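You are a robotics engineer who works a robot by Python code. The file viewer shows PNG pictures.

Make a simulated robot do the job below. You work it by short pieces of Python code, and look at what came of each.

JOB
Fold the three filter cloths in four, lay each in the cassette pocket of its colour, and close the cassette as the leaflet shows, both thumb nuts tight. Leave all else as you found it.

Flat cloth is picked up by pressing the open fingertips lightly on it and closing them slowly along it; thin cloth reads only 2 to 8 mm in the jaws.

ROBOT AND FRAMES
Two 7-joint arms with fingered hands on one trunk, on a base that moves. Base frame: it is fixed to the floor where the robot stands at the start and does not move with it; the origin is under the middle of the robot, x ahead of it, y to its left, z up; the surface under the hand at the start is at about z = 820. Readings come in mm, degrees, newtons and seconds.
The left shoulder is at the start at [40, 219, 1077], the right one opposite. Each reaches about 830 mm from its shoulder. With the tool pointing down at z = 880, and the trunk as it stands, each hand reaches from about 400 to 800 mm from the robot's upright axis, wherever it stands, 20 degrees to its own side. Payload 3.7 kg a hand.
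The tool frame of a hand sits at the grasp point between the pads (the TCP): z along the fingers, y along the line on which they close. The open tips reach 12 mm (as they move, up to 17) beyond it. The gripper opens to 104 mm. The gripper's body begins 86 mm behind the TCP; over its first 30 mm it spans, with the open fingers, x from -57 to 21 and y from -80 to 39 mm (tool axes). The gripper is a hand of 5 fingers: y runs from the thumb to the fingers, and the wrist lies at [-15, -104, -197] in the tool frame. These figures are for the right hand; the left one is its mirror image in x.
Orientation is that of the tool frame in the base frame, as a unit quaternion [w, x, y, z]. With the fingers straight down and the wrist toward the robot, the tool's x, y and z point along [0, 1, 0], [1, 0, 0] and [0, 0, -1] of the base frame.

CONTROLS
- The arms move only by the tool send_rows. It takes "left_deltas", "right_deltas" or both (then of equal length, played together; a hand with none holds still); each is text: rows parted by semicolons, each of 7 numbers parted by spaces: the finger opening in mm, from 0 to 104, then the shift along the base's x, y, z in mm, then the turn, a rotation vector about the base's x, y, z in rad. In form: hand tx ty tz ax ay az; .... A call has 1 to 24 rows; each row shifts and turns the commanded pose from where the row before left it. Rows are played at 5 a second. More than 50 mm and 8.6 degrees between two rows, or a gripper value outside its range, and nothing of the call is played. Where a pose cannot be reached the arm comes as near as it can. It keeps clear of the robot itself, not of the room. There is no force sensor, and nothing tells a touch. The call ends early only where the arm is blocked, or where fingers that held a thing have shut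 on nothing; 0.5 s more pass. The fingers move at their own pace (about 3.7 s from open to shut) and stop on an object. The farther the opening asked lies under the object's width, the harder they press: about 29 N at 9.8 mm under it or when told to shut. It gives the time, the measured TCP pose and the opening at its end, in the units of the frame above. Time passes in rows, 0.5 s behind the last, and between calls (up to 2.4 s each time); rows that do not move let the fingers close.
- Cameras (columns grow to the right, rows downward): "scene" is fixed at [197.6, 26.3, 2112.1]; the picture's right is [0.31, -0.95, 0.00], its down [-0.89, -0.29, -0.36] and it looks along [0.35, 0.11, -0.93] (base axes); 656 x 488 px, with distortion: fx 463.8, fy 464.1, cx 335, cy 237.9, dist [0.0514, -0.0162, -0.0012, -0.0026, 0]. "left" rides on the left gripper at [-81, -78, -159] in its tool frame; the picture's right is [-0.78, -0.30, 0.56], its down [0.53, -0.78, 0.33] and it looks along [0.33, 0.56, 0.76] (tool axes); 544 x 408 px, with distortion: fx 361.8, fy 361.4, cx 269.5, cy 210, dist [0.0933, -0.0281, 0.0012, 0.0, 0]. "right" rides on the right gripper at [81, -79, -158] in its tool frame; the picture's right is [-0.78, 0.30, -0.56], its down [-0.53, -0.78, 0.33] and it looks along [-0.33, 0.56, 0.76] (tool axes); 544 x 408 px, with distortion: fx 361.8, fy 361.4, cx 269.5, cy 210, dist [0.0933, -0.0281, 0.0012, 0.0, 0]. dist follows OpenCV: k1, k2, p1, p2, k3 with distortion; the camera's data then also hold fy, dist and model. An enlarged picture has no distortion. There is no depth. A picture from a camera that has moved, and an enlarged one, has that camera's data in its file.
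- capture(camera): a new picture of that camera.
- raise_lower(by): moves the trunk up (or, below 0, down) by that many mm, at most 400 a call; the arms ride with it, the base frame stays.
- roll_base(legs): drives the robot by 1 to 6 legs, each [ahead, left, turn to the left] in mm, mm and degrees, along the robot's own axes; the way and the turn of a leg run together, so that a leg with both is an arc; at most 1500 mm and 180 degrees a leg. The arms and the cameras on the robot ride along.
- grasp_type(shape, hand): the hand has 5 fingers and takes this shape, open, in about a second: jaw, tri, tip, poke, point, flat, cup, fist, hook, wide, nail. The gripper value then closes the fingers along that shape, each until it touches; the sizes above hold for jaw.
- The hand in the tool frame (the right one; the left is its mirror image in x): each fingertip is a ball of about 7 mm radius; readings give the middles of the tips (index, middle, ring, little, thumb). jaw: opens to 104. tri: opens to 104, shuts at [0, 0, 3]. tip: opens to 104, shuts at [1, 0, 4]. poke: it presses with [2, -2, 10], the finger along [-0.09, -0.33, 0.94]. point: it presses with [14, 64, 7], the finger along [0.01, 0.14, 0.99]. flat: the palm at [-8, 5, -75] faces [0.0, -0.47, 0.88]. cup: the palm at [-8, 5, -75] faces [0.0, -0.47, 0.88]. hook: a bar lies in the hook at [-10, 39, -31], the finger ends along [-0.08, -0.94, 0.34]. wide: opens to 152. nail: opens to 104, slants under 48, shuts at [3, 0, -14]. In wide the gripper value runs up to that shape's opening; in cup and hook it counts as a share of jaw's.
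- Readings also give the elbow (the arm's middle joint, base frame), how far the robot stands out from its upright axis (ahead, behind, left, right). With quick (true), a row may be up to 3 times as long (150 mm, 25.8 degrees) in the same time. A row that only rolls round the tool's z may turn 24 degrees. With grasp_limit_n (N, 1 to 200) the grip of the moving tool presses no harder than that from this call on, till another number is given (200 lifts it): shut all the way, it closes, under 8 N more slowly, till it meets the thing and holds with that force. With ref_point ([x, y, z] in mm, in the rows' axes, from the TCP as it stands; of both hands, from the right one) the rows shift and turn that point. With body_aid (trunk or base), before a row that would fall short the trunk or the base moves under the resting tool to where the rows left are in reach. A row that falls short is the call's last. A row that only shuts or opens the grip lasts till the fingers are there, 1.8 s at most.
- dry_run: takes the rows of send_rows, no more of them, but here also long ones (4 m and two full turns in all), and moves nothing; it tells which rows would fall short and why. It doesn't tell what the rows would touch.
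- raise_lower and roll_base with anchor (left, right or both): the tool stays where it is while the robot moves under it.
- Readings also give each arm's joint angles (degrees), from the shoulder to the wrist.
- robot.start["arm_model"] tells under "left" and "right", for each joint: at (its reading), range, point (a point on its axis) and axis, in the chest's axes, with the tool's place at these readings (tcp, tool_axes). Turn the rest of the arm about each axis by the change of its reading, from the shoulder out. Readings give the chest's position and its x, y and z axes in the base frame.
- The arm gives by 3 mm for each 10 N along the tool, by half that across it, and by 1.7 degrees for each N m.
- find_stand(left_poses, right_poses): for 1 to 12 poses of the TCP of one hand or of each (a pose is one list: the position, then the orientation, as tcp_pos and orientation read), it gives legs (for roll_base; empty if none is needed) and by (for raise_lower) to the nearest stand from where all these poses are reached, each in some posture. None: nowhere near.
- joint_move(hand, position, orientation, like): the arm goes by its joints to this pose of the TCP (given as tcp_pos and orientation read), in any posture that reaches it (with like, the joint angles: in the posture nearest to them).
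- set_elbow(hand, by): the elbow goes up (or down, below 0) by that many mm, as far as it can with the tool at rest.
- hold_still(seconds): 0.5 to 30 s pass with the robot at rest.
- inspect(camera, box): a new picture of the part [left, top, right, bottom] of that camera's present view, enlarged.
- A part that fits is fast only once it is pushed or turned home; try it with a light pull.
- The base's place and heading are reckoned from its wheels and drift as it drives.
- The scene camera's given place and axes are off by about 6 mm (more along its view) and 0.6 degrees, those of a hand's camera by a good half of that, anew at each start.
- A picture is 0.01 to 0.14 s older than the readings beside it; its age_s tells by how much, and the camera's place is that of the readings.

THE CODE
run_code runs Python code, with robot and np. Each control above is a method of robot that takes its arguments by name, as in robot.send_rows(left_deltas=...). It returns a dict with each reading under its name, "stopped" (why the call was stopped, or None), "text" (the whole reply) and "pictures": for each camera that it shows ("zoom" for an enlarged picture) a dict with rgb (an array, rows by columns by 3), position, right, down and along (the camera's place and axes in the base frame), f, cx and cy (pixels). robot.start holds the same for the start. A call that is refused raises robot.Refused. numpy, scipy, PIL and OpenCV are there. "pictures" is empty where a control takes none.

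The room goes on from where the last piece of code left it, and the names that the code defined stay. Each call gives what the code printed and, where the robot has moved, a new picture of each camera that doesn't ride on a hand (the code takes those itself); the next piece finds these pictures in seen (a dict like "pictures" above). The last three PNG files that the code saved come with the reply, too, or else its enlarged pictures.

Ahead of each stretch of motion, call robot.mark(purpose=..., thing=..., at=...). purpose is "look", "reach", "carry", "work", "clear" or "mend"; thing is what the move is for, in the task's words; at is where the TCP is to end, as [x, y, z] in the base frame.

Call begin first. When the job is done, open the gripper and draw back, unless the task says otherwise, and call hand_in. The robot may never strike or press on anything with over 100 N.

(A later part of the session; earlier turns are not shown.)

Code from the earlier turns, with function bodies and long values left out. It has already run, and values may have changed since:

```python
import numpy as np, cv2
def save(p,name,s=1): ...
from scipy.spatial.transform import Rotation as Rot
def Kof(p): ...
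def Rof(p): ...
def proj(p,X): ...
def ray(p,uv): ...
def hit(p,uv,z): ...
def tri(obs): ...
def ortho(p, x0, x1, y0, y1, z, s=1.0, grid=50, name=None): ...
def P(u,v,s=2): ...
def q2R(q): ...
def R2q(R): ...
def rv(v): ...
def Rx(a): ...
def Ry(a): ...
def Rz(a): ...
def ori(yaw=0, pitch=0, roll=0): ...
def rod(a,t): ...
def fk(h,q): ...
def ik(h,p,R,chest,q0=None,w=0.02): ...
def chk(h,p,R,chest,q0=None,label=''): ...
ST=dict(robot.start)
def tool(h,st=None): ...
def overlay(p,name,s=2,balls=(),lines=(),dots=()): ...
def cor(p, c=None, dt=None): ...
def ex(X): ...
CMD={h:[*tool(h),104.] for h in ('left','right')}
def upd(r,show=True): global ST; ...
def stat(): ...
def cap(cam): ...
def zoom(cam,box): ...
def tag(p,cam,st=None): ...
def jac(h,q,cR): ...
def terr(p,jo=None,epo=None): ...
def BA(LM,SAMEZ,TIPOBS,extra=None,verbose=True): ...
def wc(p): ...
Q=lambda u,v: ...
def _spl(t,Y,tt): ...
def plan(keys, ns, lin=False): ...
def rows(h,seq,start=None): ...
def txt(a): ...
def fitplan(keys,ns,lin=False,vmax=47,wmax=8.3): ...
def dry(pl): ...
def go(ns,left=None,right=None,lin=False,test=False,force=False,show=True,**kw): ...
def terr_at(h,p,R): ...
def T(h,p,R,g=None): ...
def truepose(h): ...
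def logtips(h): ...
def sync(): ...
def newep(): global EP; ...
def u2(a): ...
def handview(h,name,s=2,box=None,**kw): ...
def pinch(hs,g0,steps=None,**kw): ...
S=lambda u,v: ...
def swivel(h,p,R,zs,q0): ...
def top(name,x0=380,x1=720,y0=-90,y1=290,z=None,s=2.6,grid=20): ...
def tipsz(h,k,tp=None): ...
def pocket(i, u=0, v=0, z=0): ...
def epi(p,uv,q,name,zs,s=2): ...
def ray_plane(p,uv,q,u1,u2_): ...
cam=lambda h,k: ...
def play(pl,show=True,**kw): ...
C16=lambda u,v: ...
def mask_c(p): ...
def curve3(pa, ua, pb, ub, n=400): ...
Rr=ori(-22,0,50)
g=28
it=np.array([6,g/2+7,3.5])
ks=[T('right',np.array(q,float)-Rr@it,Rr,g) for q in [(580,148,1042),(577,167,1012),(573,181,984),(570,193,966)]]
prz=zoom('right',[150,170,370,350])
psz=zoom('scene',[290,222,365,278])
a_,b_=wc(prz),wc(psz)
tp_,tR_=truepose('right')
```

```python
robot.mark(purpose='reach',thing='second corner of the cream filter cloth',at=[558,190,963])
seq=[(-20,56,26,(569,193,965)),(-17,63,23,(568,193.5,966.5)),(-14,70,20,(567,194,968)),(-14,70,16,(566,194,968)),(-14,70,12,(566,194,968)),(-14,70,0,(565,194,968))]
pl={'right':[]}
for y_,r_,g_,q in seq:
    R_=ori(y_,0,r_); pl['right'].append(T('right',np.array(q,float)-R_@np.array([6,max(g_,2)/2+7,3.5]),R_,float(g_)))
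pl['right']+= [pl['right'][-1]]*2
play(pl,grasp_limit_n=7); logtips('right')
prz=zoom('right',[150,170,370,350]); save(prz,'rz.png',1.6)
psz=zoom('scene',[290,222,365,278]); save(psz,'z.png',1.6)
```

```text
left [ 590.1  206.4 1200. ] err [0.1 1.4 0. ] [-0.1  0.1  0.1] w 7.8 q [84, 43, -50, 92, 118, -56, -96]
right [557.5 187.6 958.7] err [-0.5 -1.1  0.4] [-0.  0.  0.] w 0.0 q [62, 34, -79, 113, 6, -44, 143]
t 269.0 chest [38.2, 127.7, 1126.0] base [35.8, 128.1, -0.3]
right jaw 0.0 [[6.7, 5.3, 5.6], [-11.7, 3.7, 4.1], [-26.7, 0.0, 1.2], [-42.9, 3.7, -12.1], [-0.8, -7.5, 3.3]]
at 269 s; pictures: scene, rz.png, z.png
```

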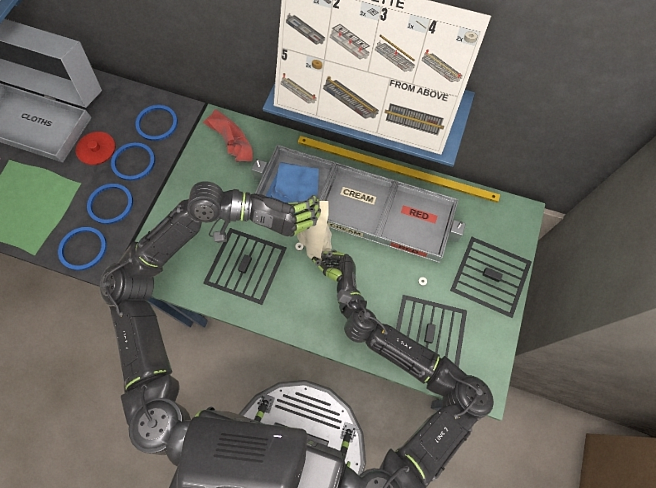

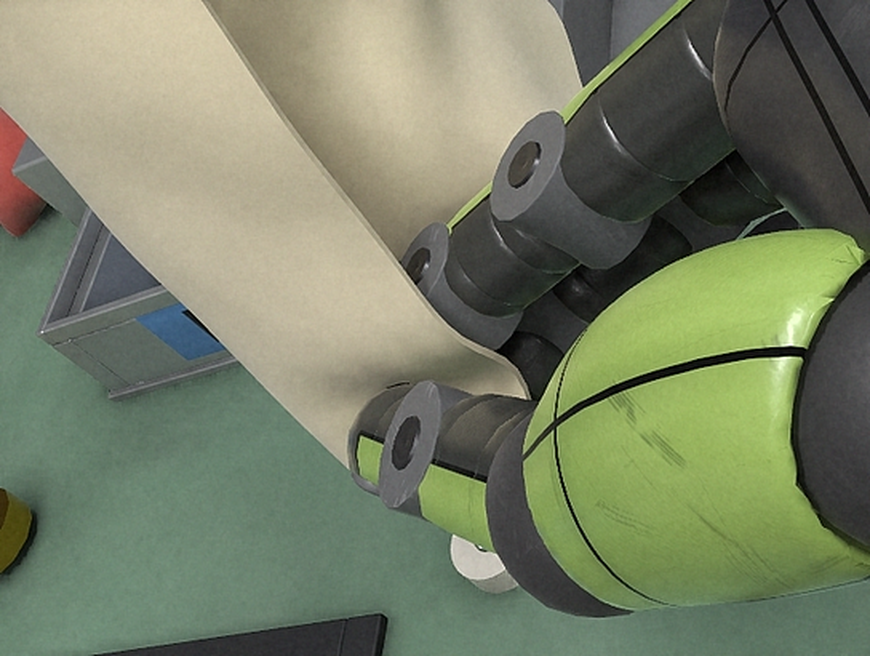

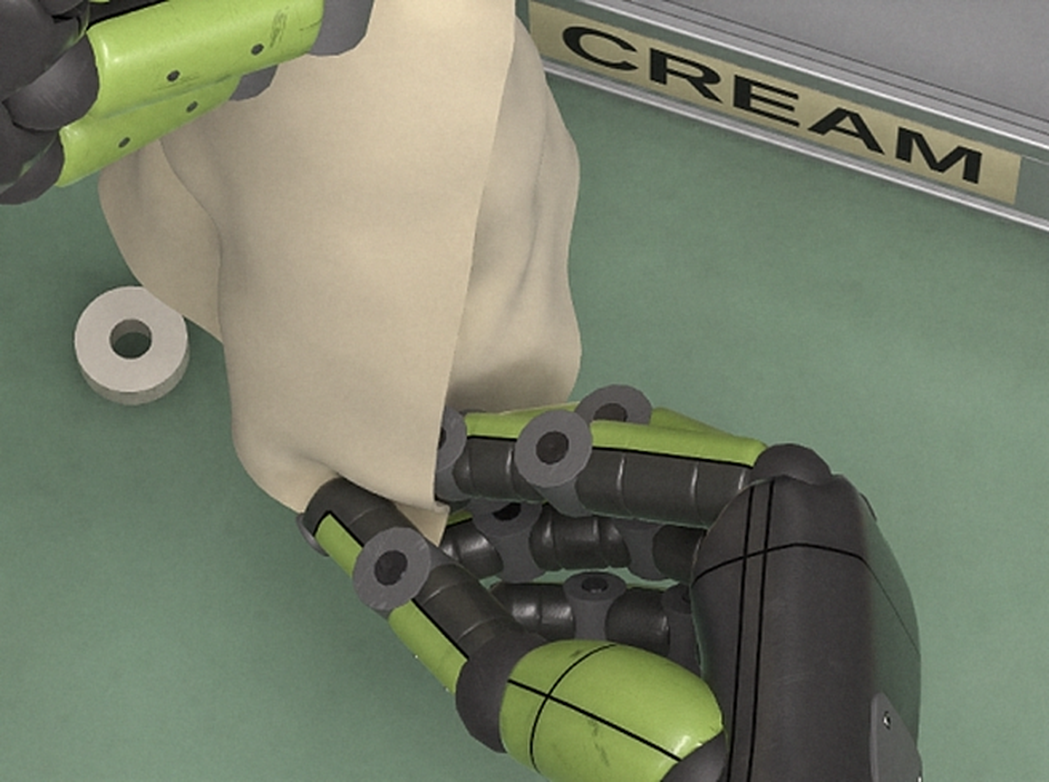

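```python
robot.mark(purpose='work',thing='cream filter cloth: spread it',at=[600,115,1105])
from scipy.spatial.transform import Slerp
def sl(Ra,Rb,t): return Slerp([0,1],Rot.from_matrix([Ra,Rb]))(t).as_matrix()
RL=ori(0,15,-30); RR=ori(0,15,15); RL0=CMD['left'][1]; RR0=CMD['right'][1]
L=[(592,215,1195),(596,225,1160),(600,230,1105)]; Rr_=[(574,101,997),(590,28,1046),(600,3,1102)]
pl=go([7,7,7],left=[(np.array(p,float),sl(RL0,RL,t),0) for p,t in zip(L,(.3,.68,1))],right=[(np.array(p,float),sl(RR0,RR,t),0) for p,t in zip(Rr_,(.3,.68,1))],test=True)
print([round(float(np.linalg.norm(a[0]-b[0]))) for a,b in zip(pl['left'],pl['right'])])
```

```text
test 21 rows: every row is in reach
[241, 238, 234, 232, 230, 229, 229, 229, 229, 228, 228, 229, 229, 228, 226, 224, 222, 222, 224, 225, 227]
at 269 s; pictures: scene
```

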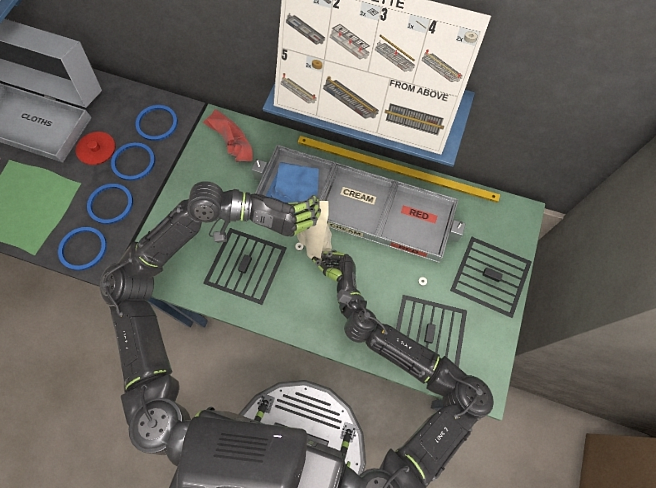

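```python
play(pl); logtips('left'); logtips('right')
pr=handview('right','r.png'); pl_=handview('left','l.png')
psz=zoom('scene',[280,190,420,300]); save(psz,'z.png',1.6)
```

```text
left [ 599.6  230.5 1105.2] err [-0.4  0.5  0.2] [-0.2  0.1  0.1] w 7.8 q [90, 49, -70, 108, 64, -60, 71]
right [ 600.     1.9 1101.1] err [ 0.  -1.1 -0.9] [-0.1  0.2 -0.2] w 0.0 q [114, 46, -97, 107, 67, -60, 74]
t 274.2 chest [38.1, 127.7, 1126.3] base [35.8, 128.1, -0.3]
left jaw 7.8 [[-5.9, 8.4, 3.8], [11.4, 7.8, 3.0], [28.0, 5.0, 0.3], [41.5, 8.4, -12.6], [0.4, -5.5, 1.1]]
right jaw 0.0 [[7.0, 2.9, 3.4], [-10.7, 2.2, 4.4], [-27.2, 0.0, 0.2], [-43.1, 2.6, -11.7], [0.2, -6.4, 3.8]]
at 275 s; pictures: scene, r.png, l.png, z.png
```

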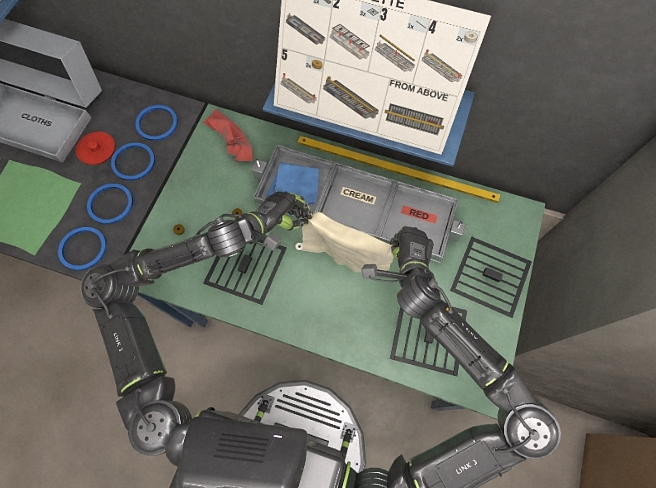

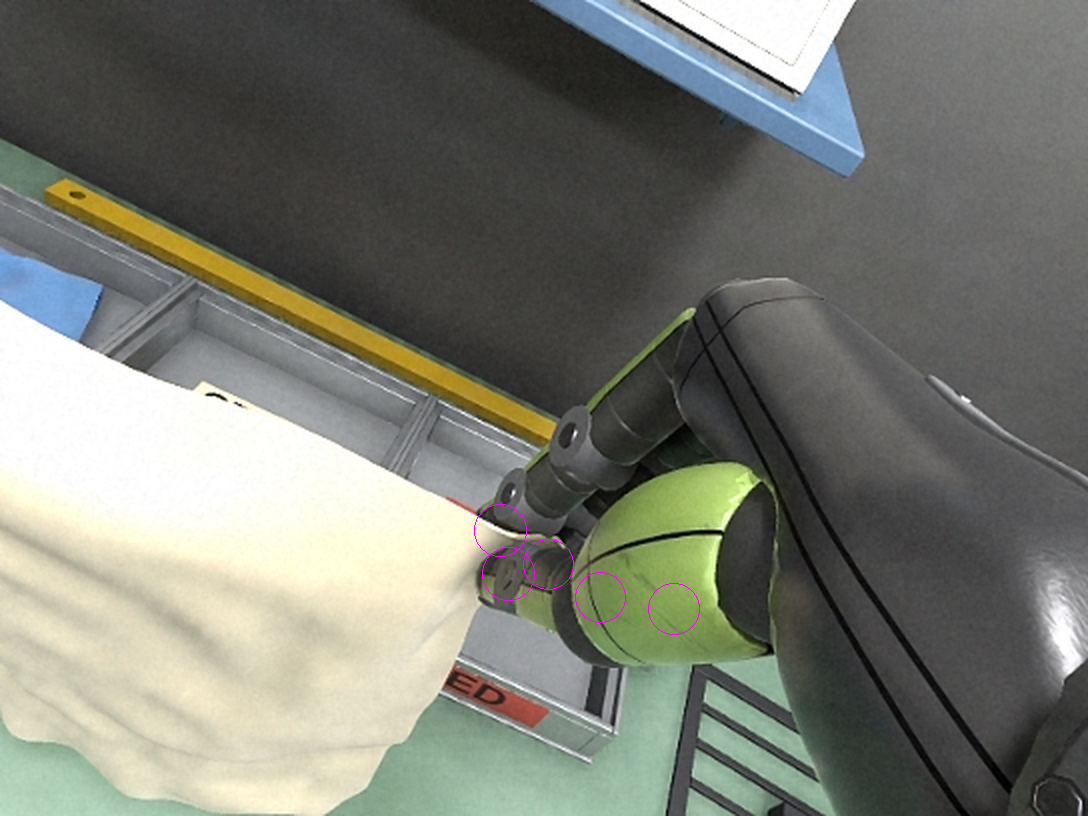

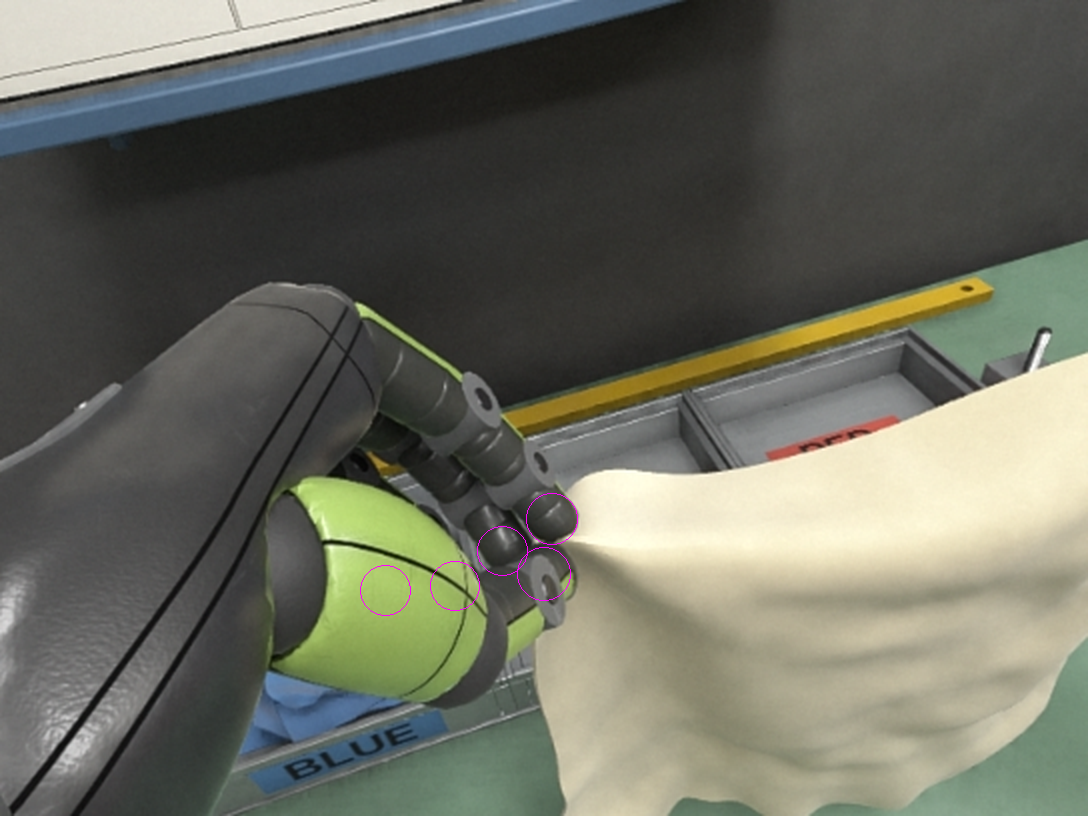

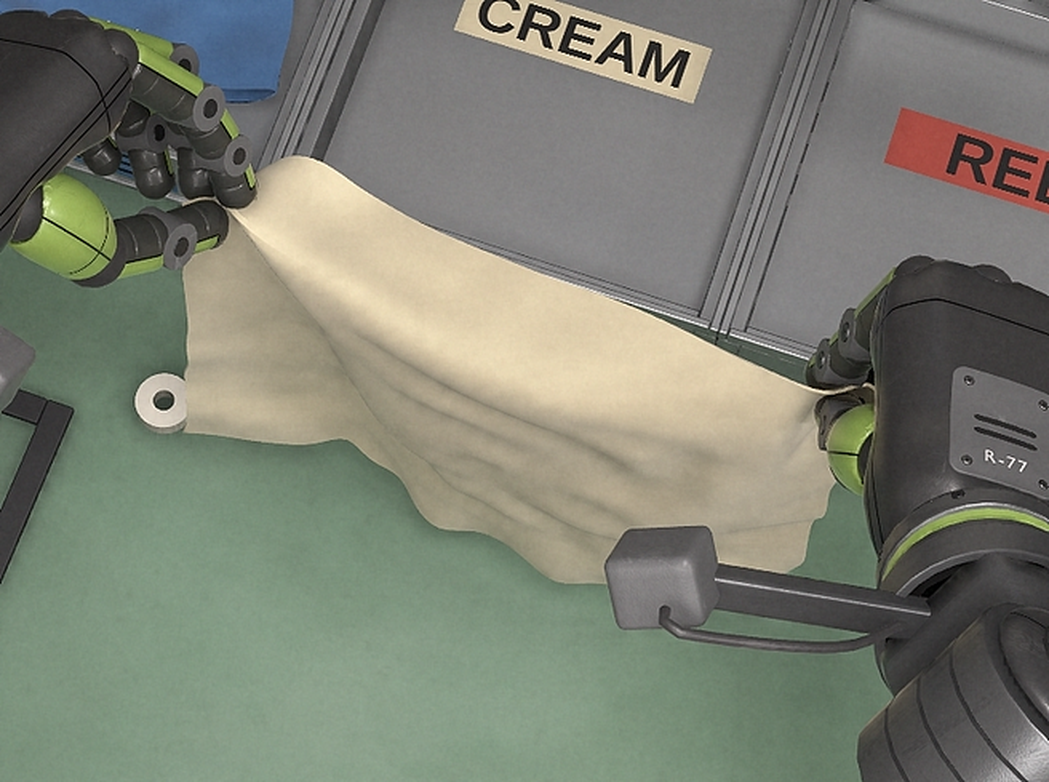

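```python
psz=zoom('scene',[290,200,350,260]); save(psz,'z.png',1.6)
plz=zoom('left',[240,200,420,408]); save(plz,'lz.png',1.6)
prz=zoom('right',[0,200,300,408]); save(prz,'rz.png',1.6)
print(truepose('left')[0],truepose('right')[0])
```

```text
[ 597.25242034  228.36471974 1104.42216804] [ 596.56382435    6.81687812 1103.87830074]
at 278 s; pictures: z.png, lz.png, rz.png
```

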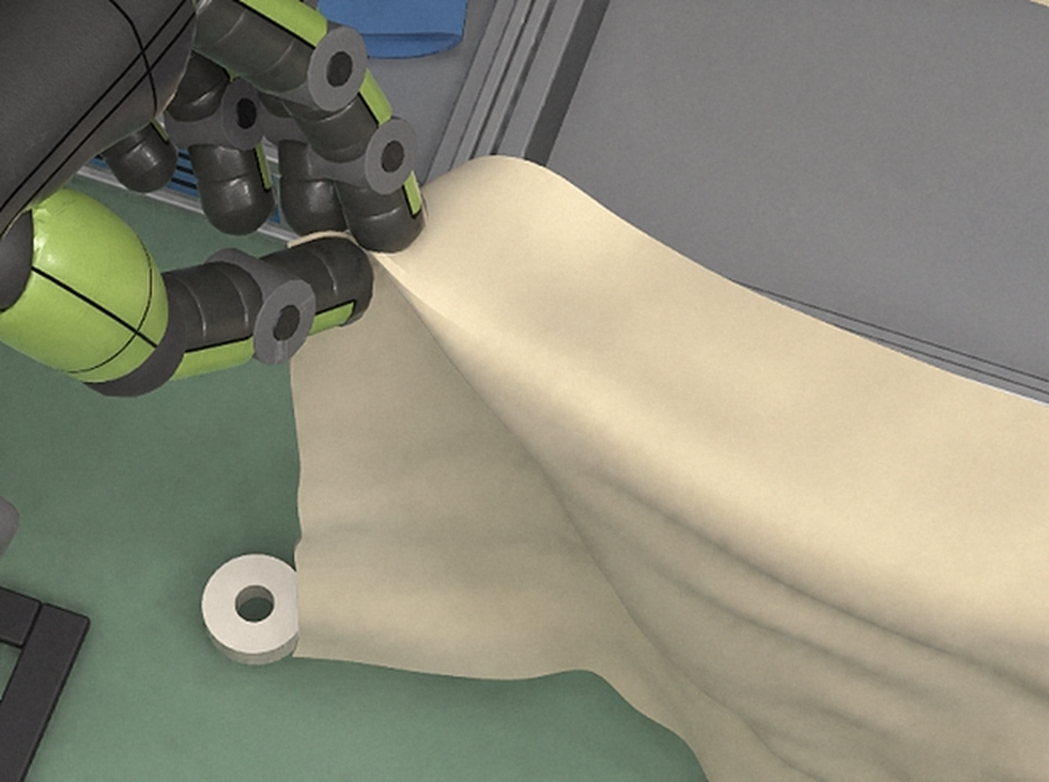

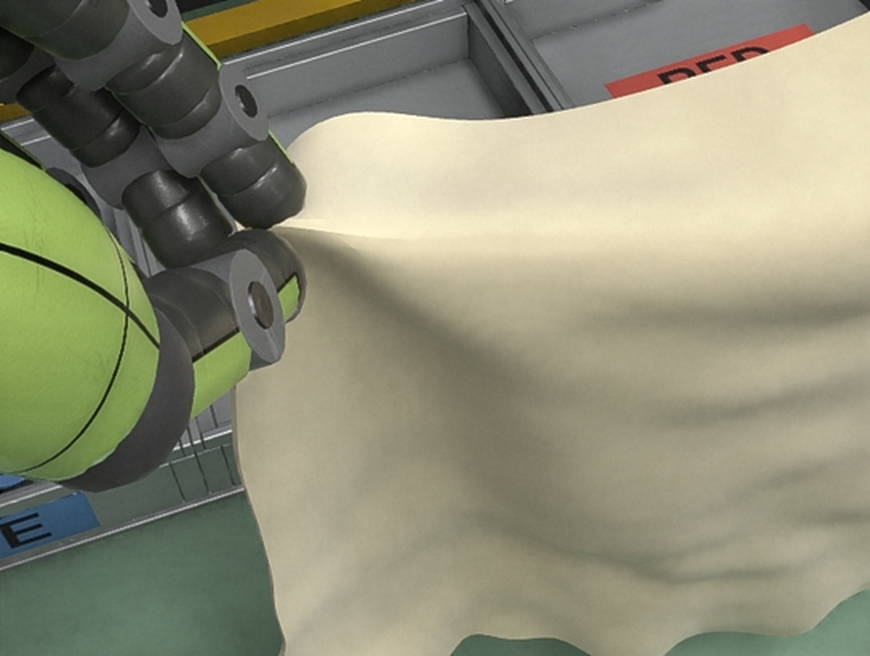

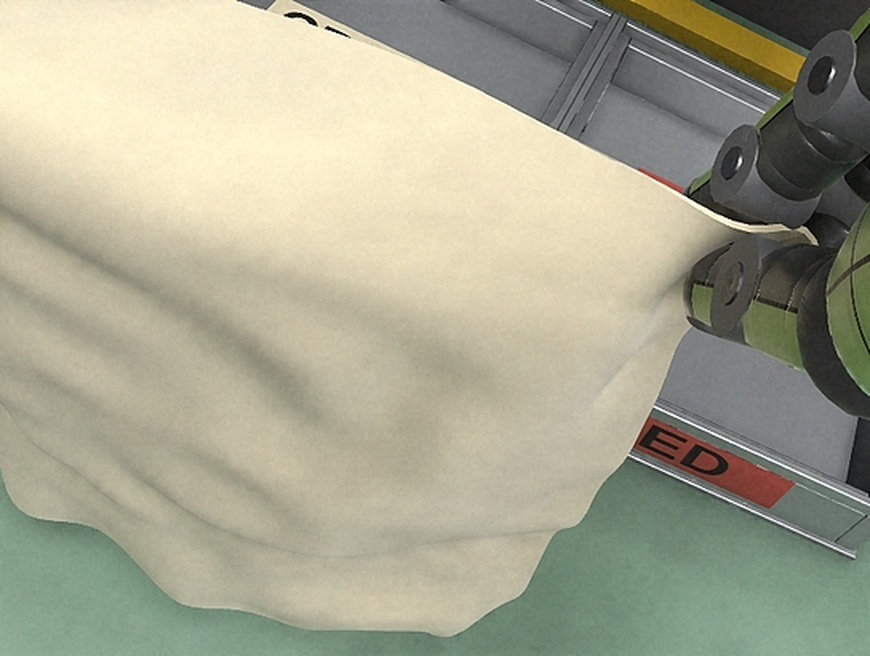

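```python
robot.mark(purpose='work',thing='cream filter cloth: lay it flat',at=[445,117,866])
def two(ns,Ls,Rs,**kw):
    return go(ns,left=[T('left',p,R,g) for p,R,g in Ls],right=[T('right',p,R,g) for p,R,g in Rs],**kw)
Ls=[([678,231,1050],ori(0,15,-28),0),([640,231,990],ori(0,18,-26),0),([552,231,908],ori(0,22,-24),0),([458,231,868],ori(0,22,-22),0)]
Rs=[([678,4,1075],ori(0,15,14),0),([630,4,1005],ori(0,18,13),0),([530,4,915],ori(0,22,12),0),([432,5,868],ori(0,24,12),0)]
pl=two([5,4,5,5],Ls,Rs,test=True)
print([round(float(np.linalg.norm(a[0]-b[0]))) for a,b in zip(pl['left'],pl['right'])])
for a,b in zip(pl['left'],pl['right']): print(a[0].round(0),b[0].round(0))
```

```text
test 19 rows: every row is in reach
[228, 230, 233, 235, 236, 236, 236, 235, 235, 235, 235, 234, 234, 234, 234, 234, 233, 233, 233]
[ 613.  231. 1098.] [ 614.    2. 1098.]
[ 634.  232. 1088.] [6.340e+02 1.000e+00 1.093e+03]
[ 656.  232. 1076.] [ 656.   -0. 1087.]
[ 673.  233. 1063.] [ 6.74e+02 -1.00e+00  1.08e+03]
[ 680.  234. 1051.] [ 6.810e+02 -1.000e+00  1.071e+03]
[ 677.  234. 1037.] [ 6.760e+02 -1.000e+00  1.059e+03]
[ 667.  234. 1022.] [ 6.640e+02 -1.000e+00  1.041e+03]
[ 655.  234. 1006.] [ 6.490e+02 -1.000e+00  1.021e+03]
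[642. 233. 991.] [ 6.330e+02 -1.000e+00  1.001e+03]
[628. 233. 974.] [616.  -1. 983.]
[611. 233. 956.] [596.  -1. 963.]
[593. 233. 938.] [575.  -0. 943.]
[573. 233. 921.] [553.  -0. 926.]
[555. 233. 908.] [532.   0. 911.]
[534. 233. 898.] [510.   0. 899.]
[511. 233. 888.] [486.   1. 887.]
[489. 233. 879.] [463.   1. 877.]
[471. 233. 872.] [444.   1. 869.]
[461. 233. 868.] [433.   2. 865.]
at 279 s; pictures: scene
```

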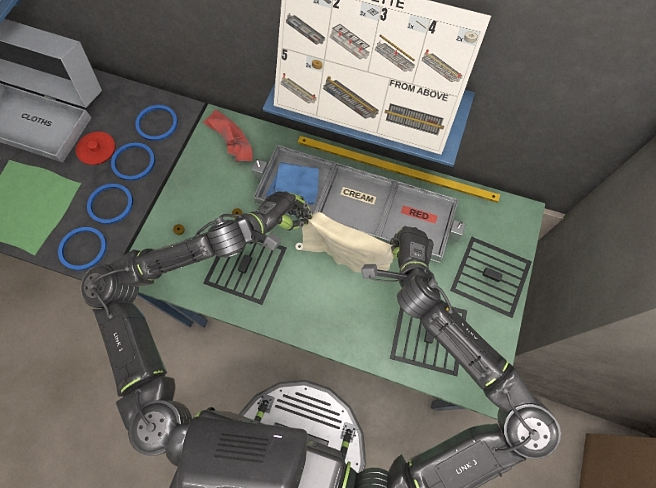

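```python
play(pl)
pt=top('t.png',380,720,-70,300,s=2.6)
pr=handview('right','r.png'); pl_=handview('left','l.png')
print(truepose('left')[0],truepose('right')[0])
```

```text
left [460.1 233.6 868.6] err [-0.4  0.8  0.4] [-0.2  0.2 -0.2] w 7.8 q [48, 58, -78, 138, -1, -62, 98]
right [4.329e+02 7.000e-01 8.643e+02] err [-0.4 -0.9 -0.4] [-0.   0.3  0. ] w 0.0 q [77, 54, -114, 144, -6, -80, 111]
t 285.8 chest [36.7, 127.3, 1126.5] base [35.8, 128.1, -0.3]
[457.47916735 231.81838366 868.23346275] [431.22227719   4.58012594 867.13303638]
at 287 s; pictures: scene, t.png, r.png, l.png
```

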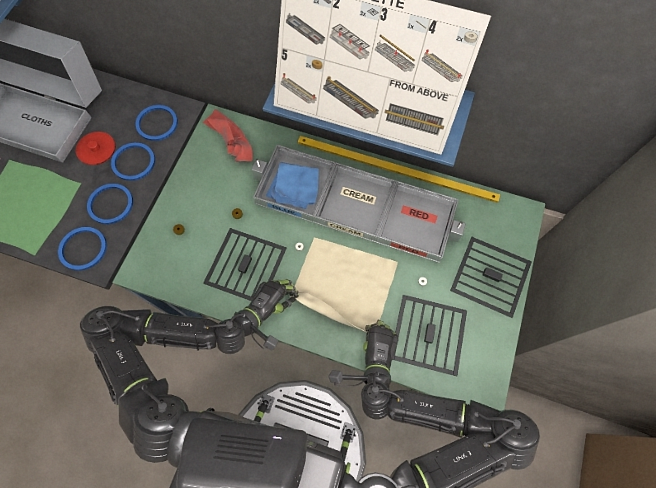

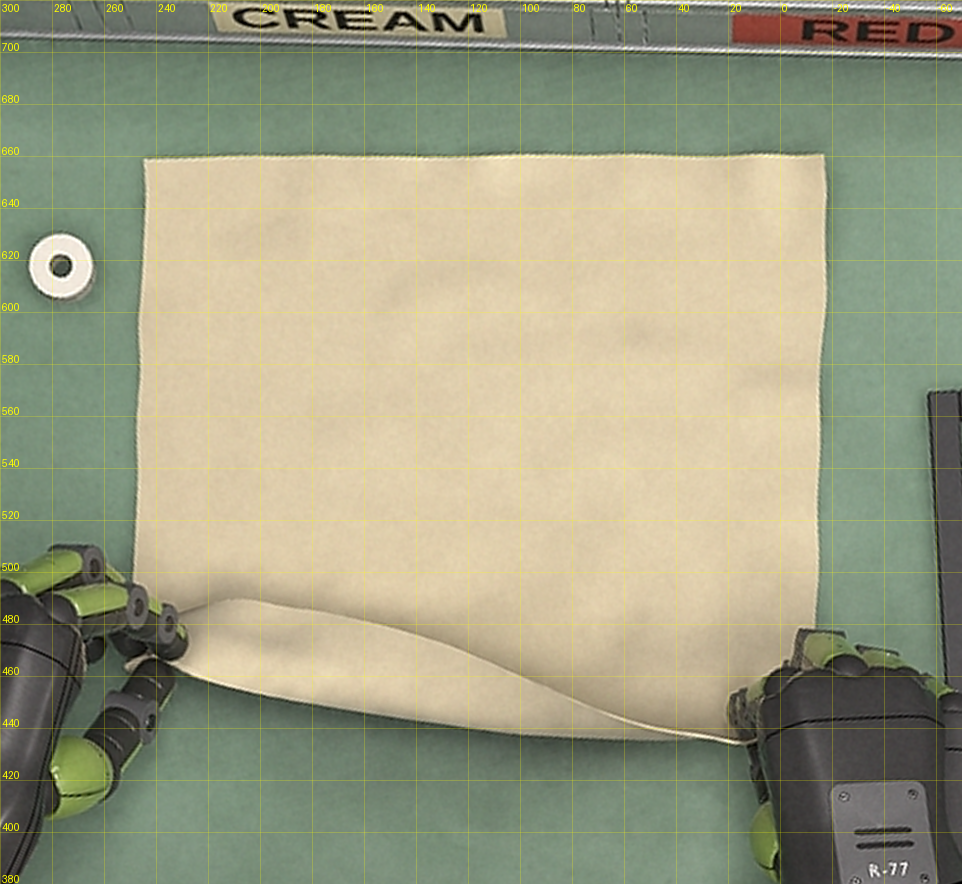

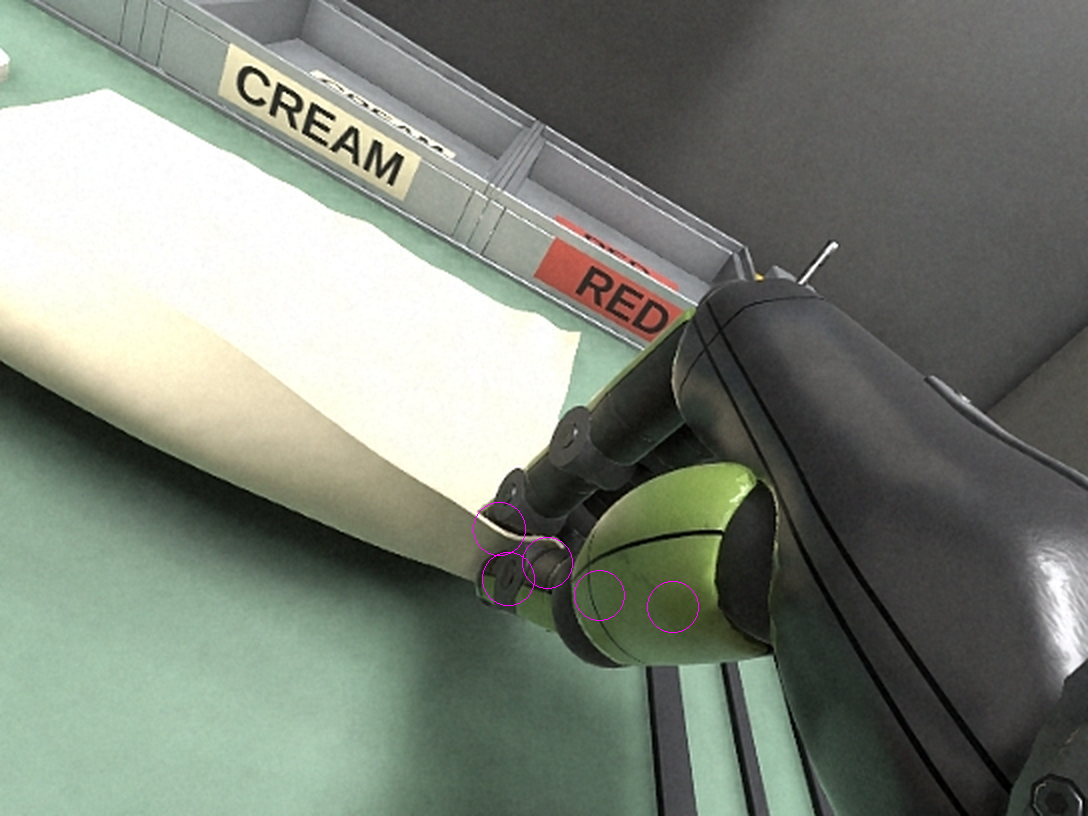

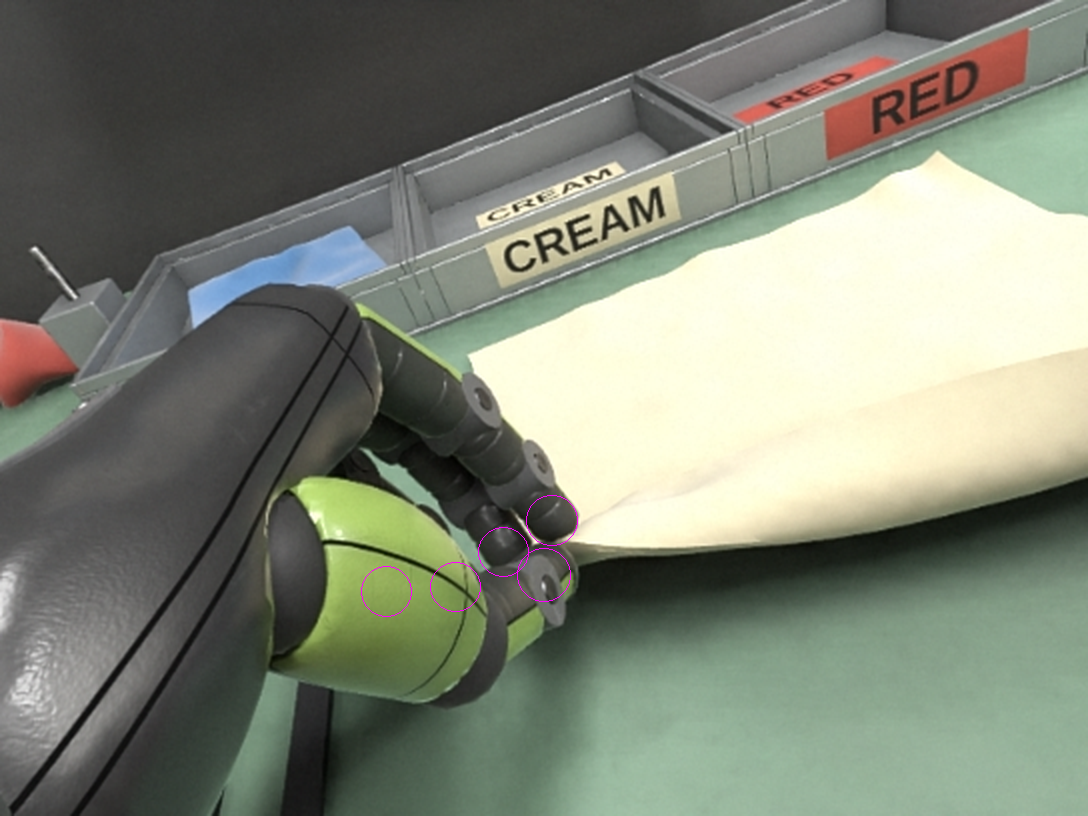

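```python
robot.mark(purpose='work',thing='cream filter cloth: first fold',at=[625,116,848])
Ls=[([512,231,890],ori(5,15,-16),0),([572,230,879],ori(10,10,-8),0),([611,229,853],ori(15,6,-2),0)]
Rs=[([512,4,908],ori(0,5,13),0),([588,4,889],ori(0,-12,14),0),([634,3.5,853],ori(0,-24,15),0)]
pl=two([5,4,4],Ls,Rs,test=True)
print([round(float(np.linalg.norm(a[0]-b[0]))) for a,b in zip(pl['left'],pl['right'])])
play(pl)
pt=top('t.png',480,720,-50,290,s=3)
plz=handview('left','l.png',box=[170,130,430,340],s=1.6); prz=handview('right','r.png',box=[110,150,370,360],s=1.6)
print(truepose('left')[0],truepose('right')[0])
```

```text
test 13 rows: every row is in reach
[233, 233, 233, 233, 234, 234, 234, 234, 234, 234, 234, 235, 235]
left [613.4 231.5 853.6] err [-0.1  0.3 -0. ] [ 0.   0.  -0.2] w 7.8 q [69, 28, -78, 97, 30, -85, 82]
right [635.6  -2.9 849.2] err [-0.2 -0.3 -0.6] [-0.3 -0.1 -0.1] w 0.0 q [89, 27, -100, 63, 95, -62, 44]
t 291.1 chest [39.0, 127.1, 1126.2] base [35.8, 128.1, -0.3]
[610.91263059 229.16135449 853.05354189] [633.72004705   3.27673617 852.24541545]
at 292 s; pictures: scene, t.png, l.png, r.png
```

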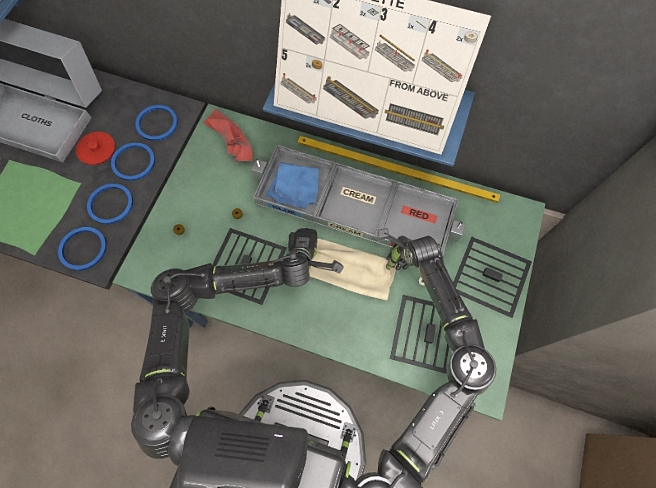

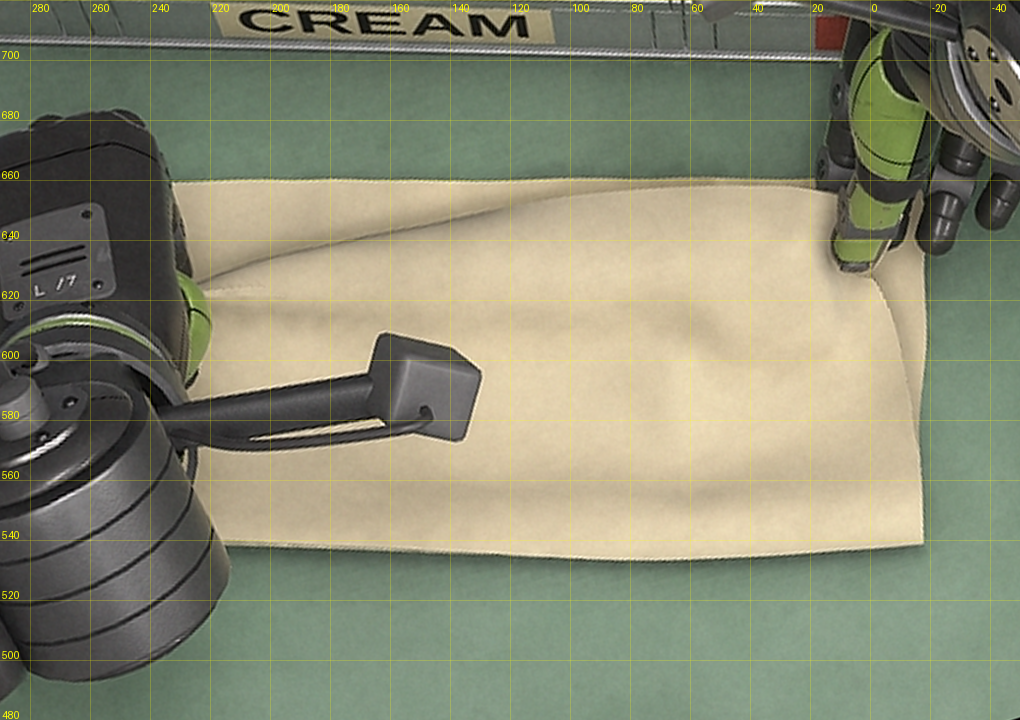

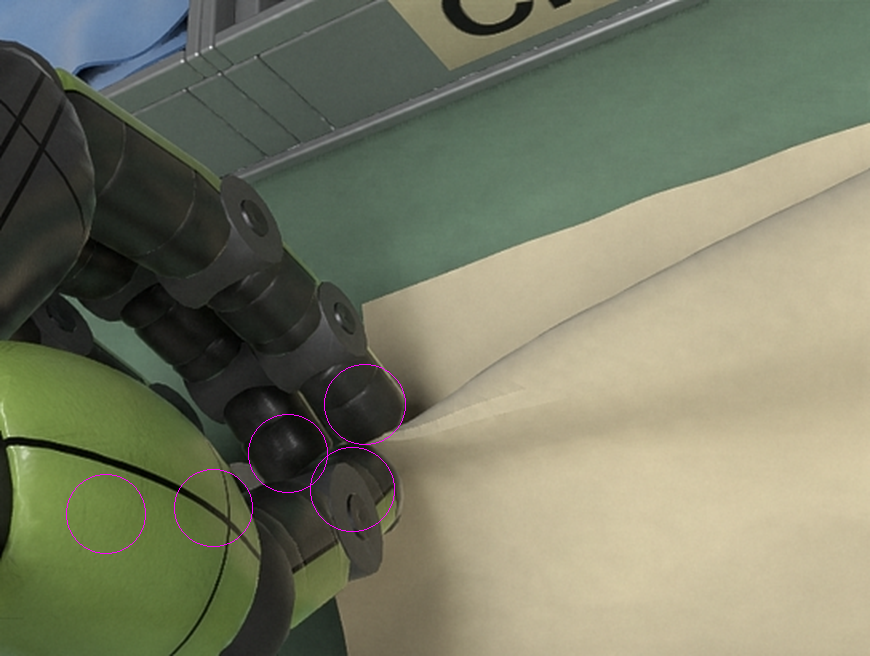

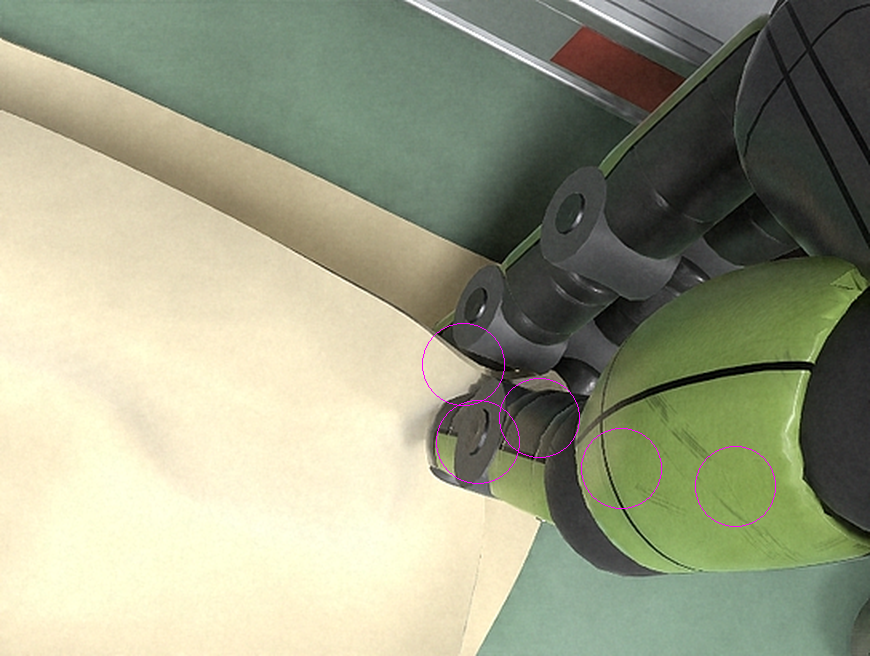

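```python
pr=handview('right','r.png',dots=[truepose('left')[0]]); print(proj(wc(pr),truepose('left')[0]))
pl_=handview('left','l.png')
```

```text
[-256.91636132  107.82286901]
at 295 s; pictures: r.png, l.png
```

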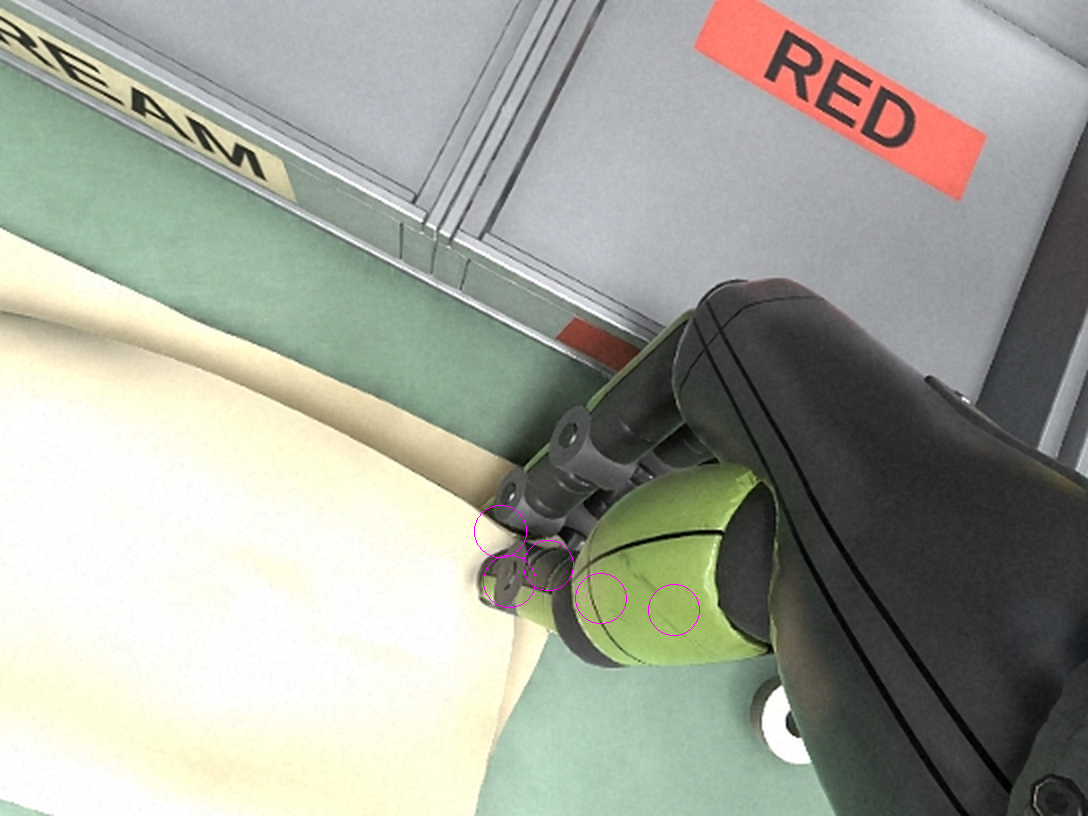

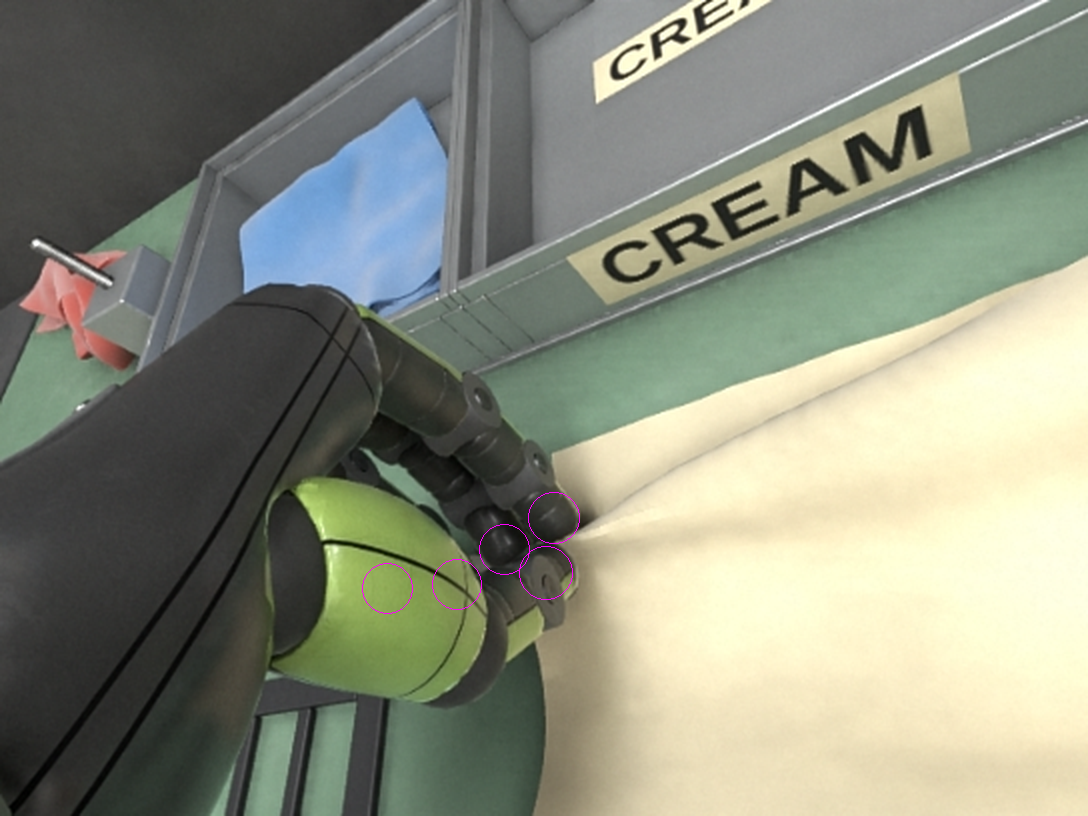

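```python
Ls=[([612,224,862],ori(15,30,-3),0),([603,226,846],ori(15,26,-2),0),([598,228,837],ori(15,14,0),0)]
Rs=[([634,3.5,852],ori(0,-24,15),0),([634,3,848],ori(0,-25,15),0),([635,2.5,845],ori(0,-25,15),0)]
two([4,3,2],Ls,Rs)
plz=handview('left','l.png',box=[170,130,430,340],s=1.6)
pt=top('t.png',480,720,-50,290,s=3)
```

```text
left [600.  229.9 837.9] err [-0.5 -0.4  0.3] [-0.1  0.3  0. ] w 7.8 q [67, 28, -83, 102, 18, -88, 89]
right [637.   -3.2 841. ] err [ 0.4  0.2 -0.6] [ 0.   0.  -0.2] w 0.0 q [87, 26, -100, 60, 96, -62, 42]
t 299.5 chest [39.0, 127.0, 1126.1] base [35.8, 128.1, -0.3]
at 300 s; pictures: scene, l.png, t.png
```

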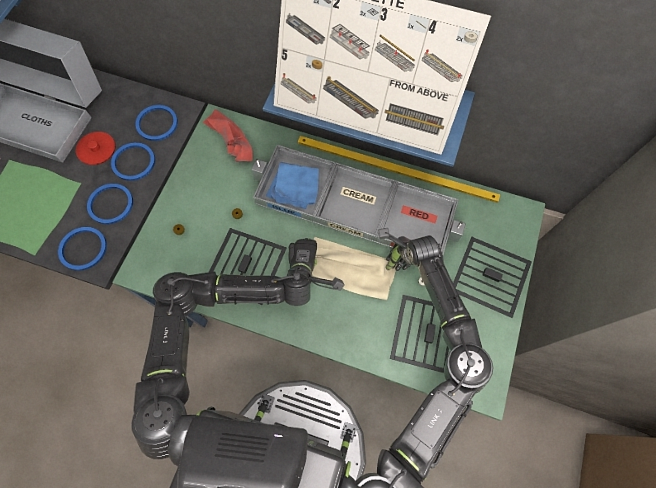

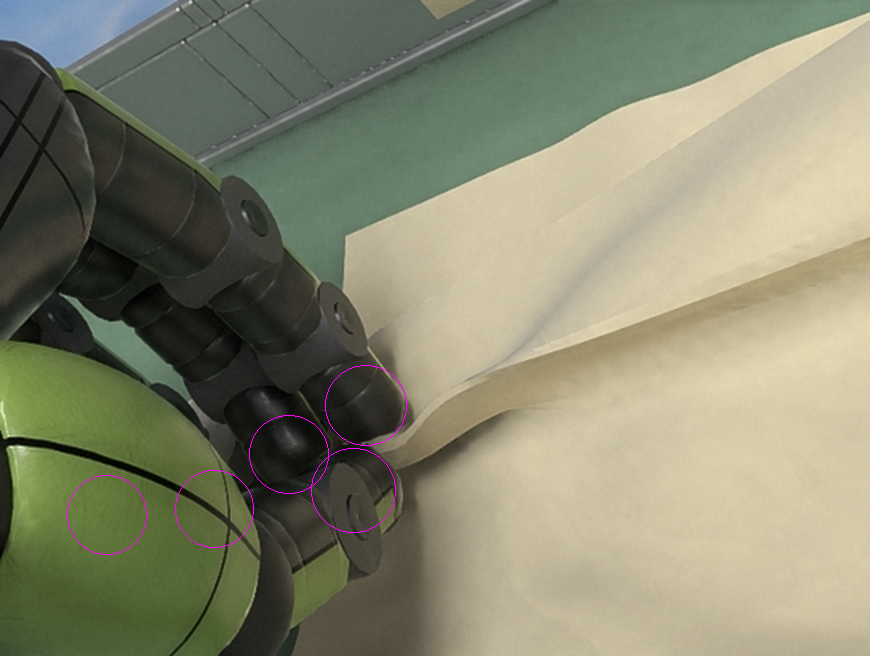

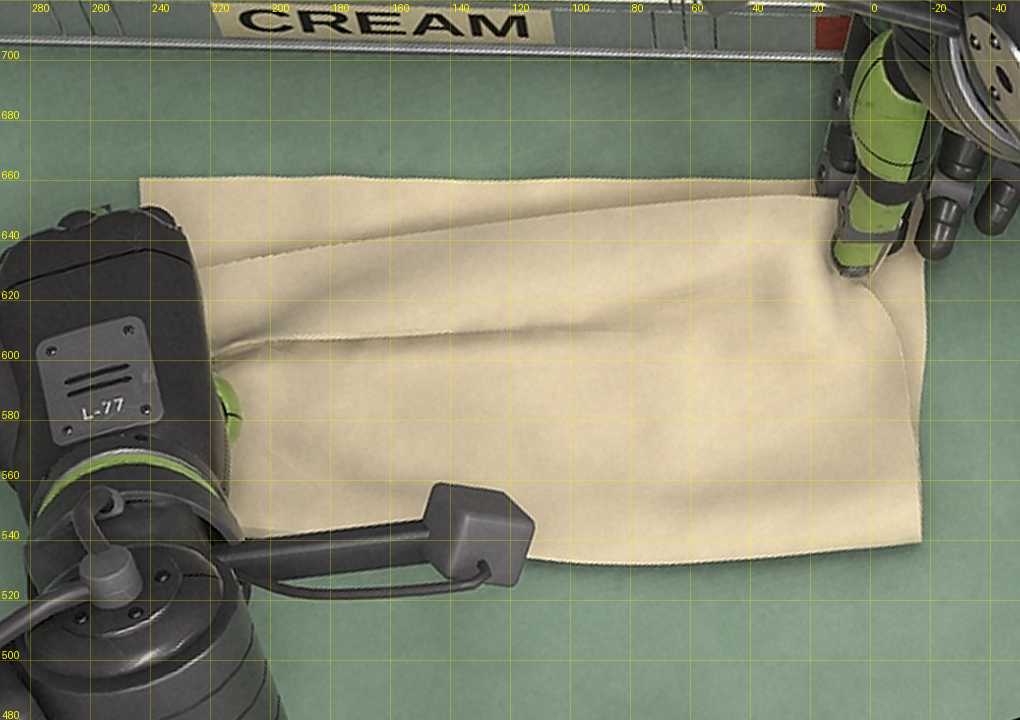

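```python
Ry_=ori(12,2,0); d=Ry_[:,1].copy(); d[2]=0
b0=np.array([609,229.5,831.5])
seq=[(np.array([604,229,835.]),ori(14,9,0),0),(np.array([608,229.5,833.]),ori(13,4,0),0),(b0,Ry_,0)]+[(b0+d*(g-8)/2,Ry_,g) for g in (14,19,24,29,34,34)]
pl={'left':[T('left',p,R,float(g)) for p,R,g in seq],'right':[(CMD['right'][0].copy(),CMD['right'][1],float(g)) for g in (0,0,0,0,8,14,18,22,22)]}
play(pl)
plz=handview('left','l.png',box=[170,130,430,340],s=1.6); prz=handview('right','r.png',box=[110,150,370,360],s=1.6)
pt=top('t.png',480,720,-50,290,s=3)
```

```text
left [623.9 235.  834.9] err [-0.3  0.5  2.8] [-0.4  0.2  0.1] w 31.9 q [69, 27, -78, 90, 34, -81, 76]
right [635.8  -3.4 841. ] err [-0.8 -0.  -0.6] [ 0.  -0.2 -0.2] w 23.9 q [87, 26, -100, 60, 96, -62, 42]
t 304.4 chest [37.8, 127.0, 1126.0] base [35.8, 128.1, -0.3]
at 305 s; pictures: scene, l.png, r.png, t.png
```

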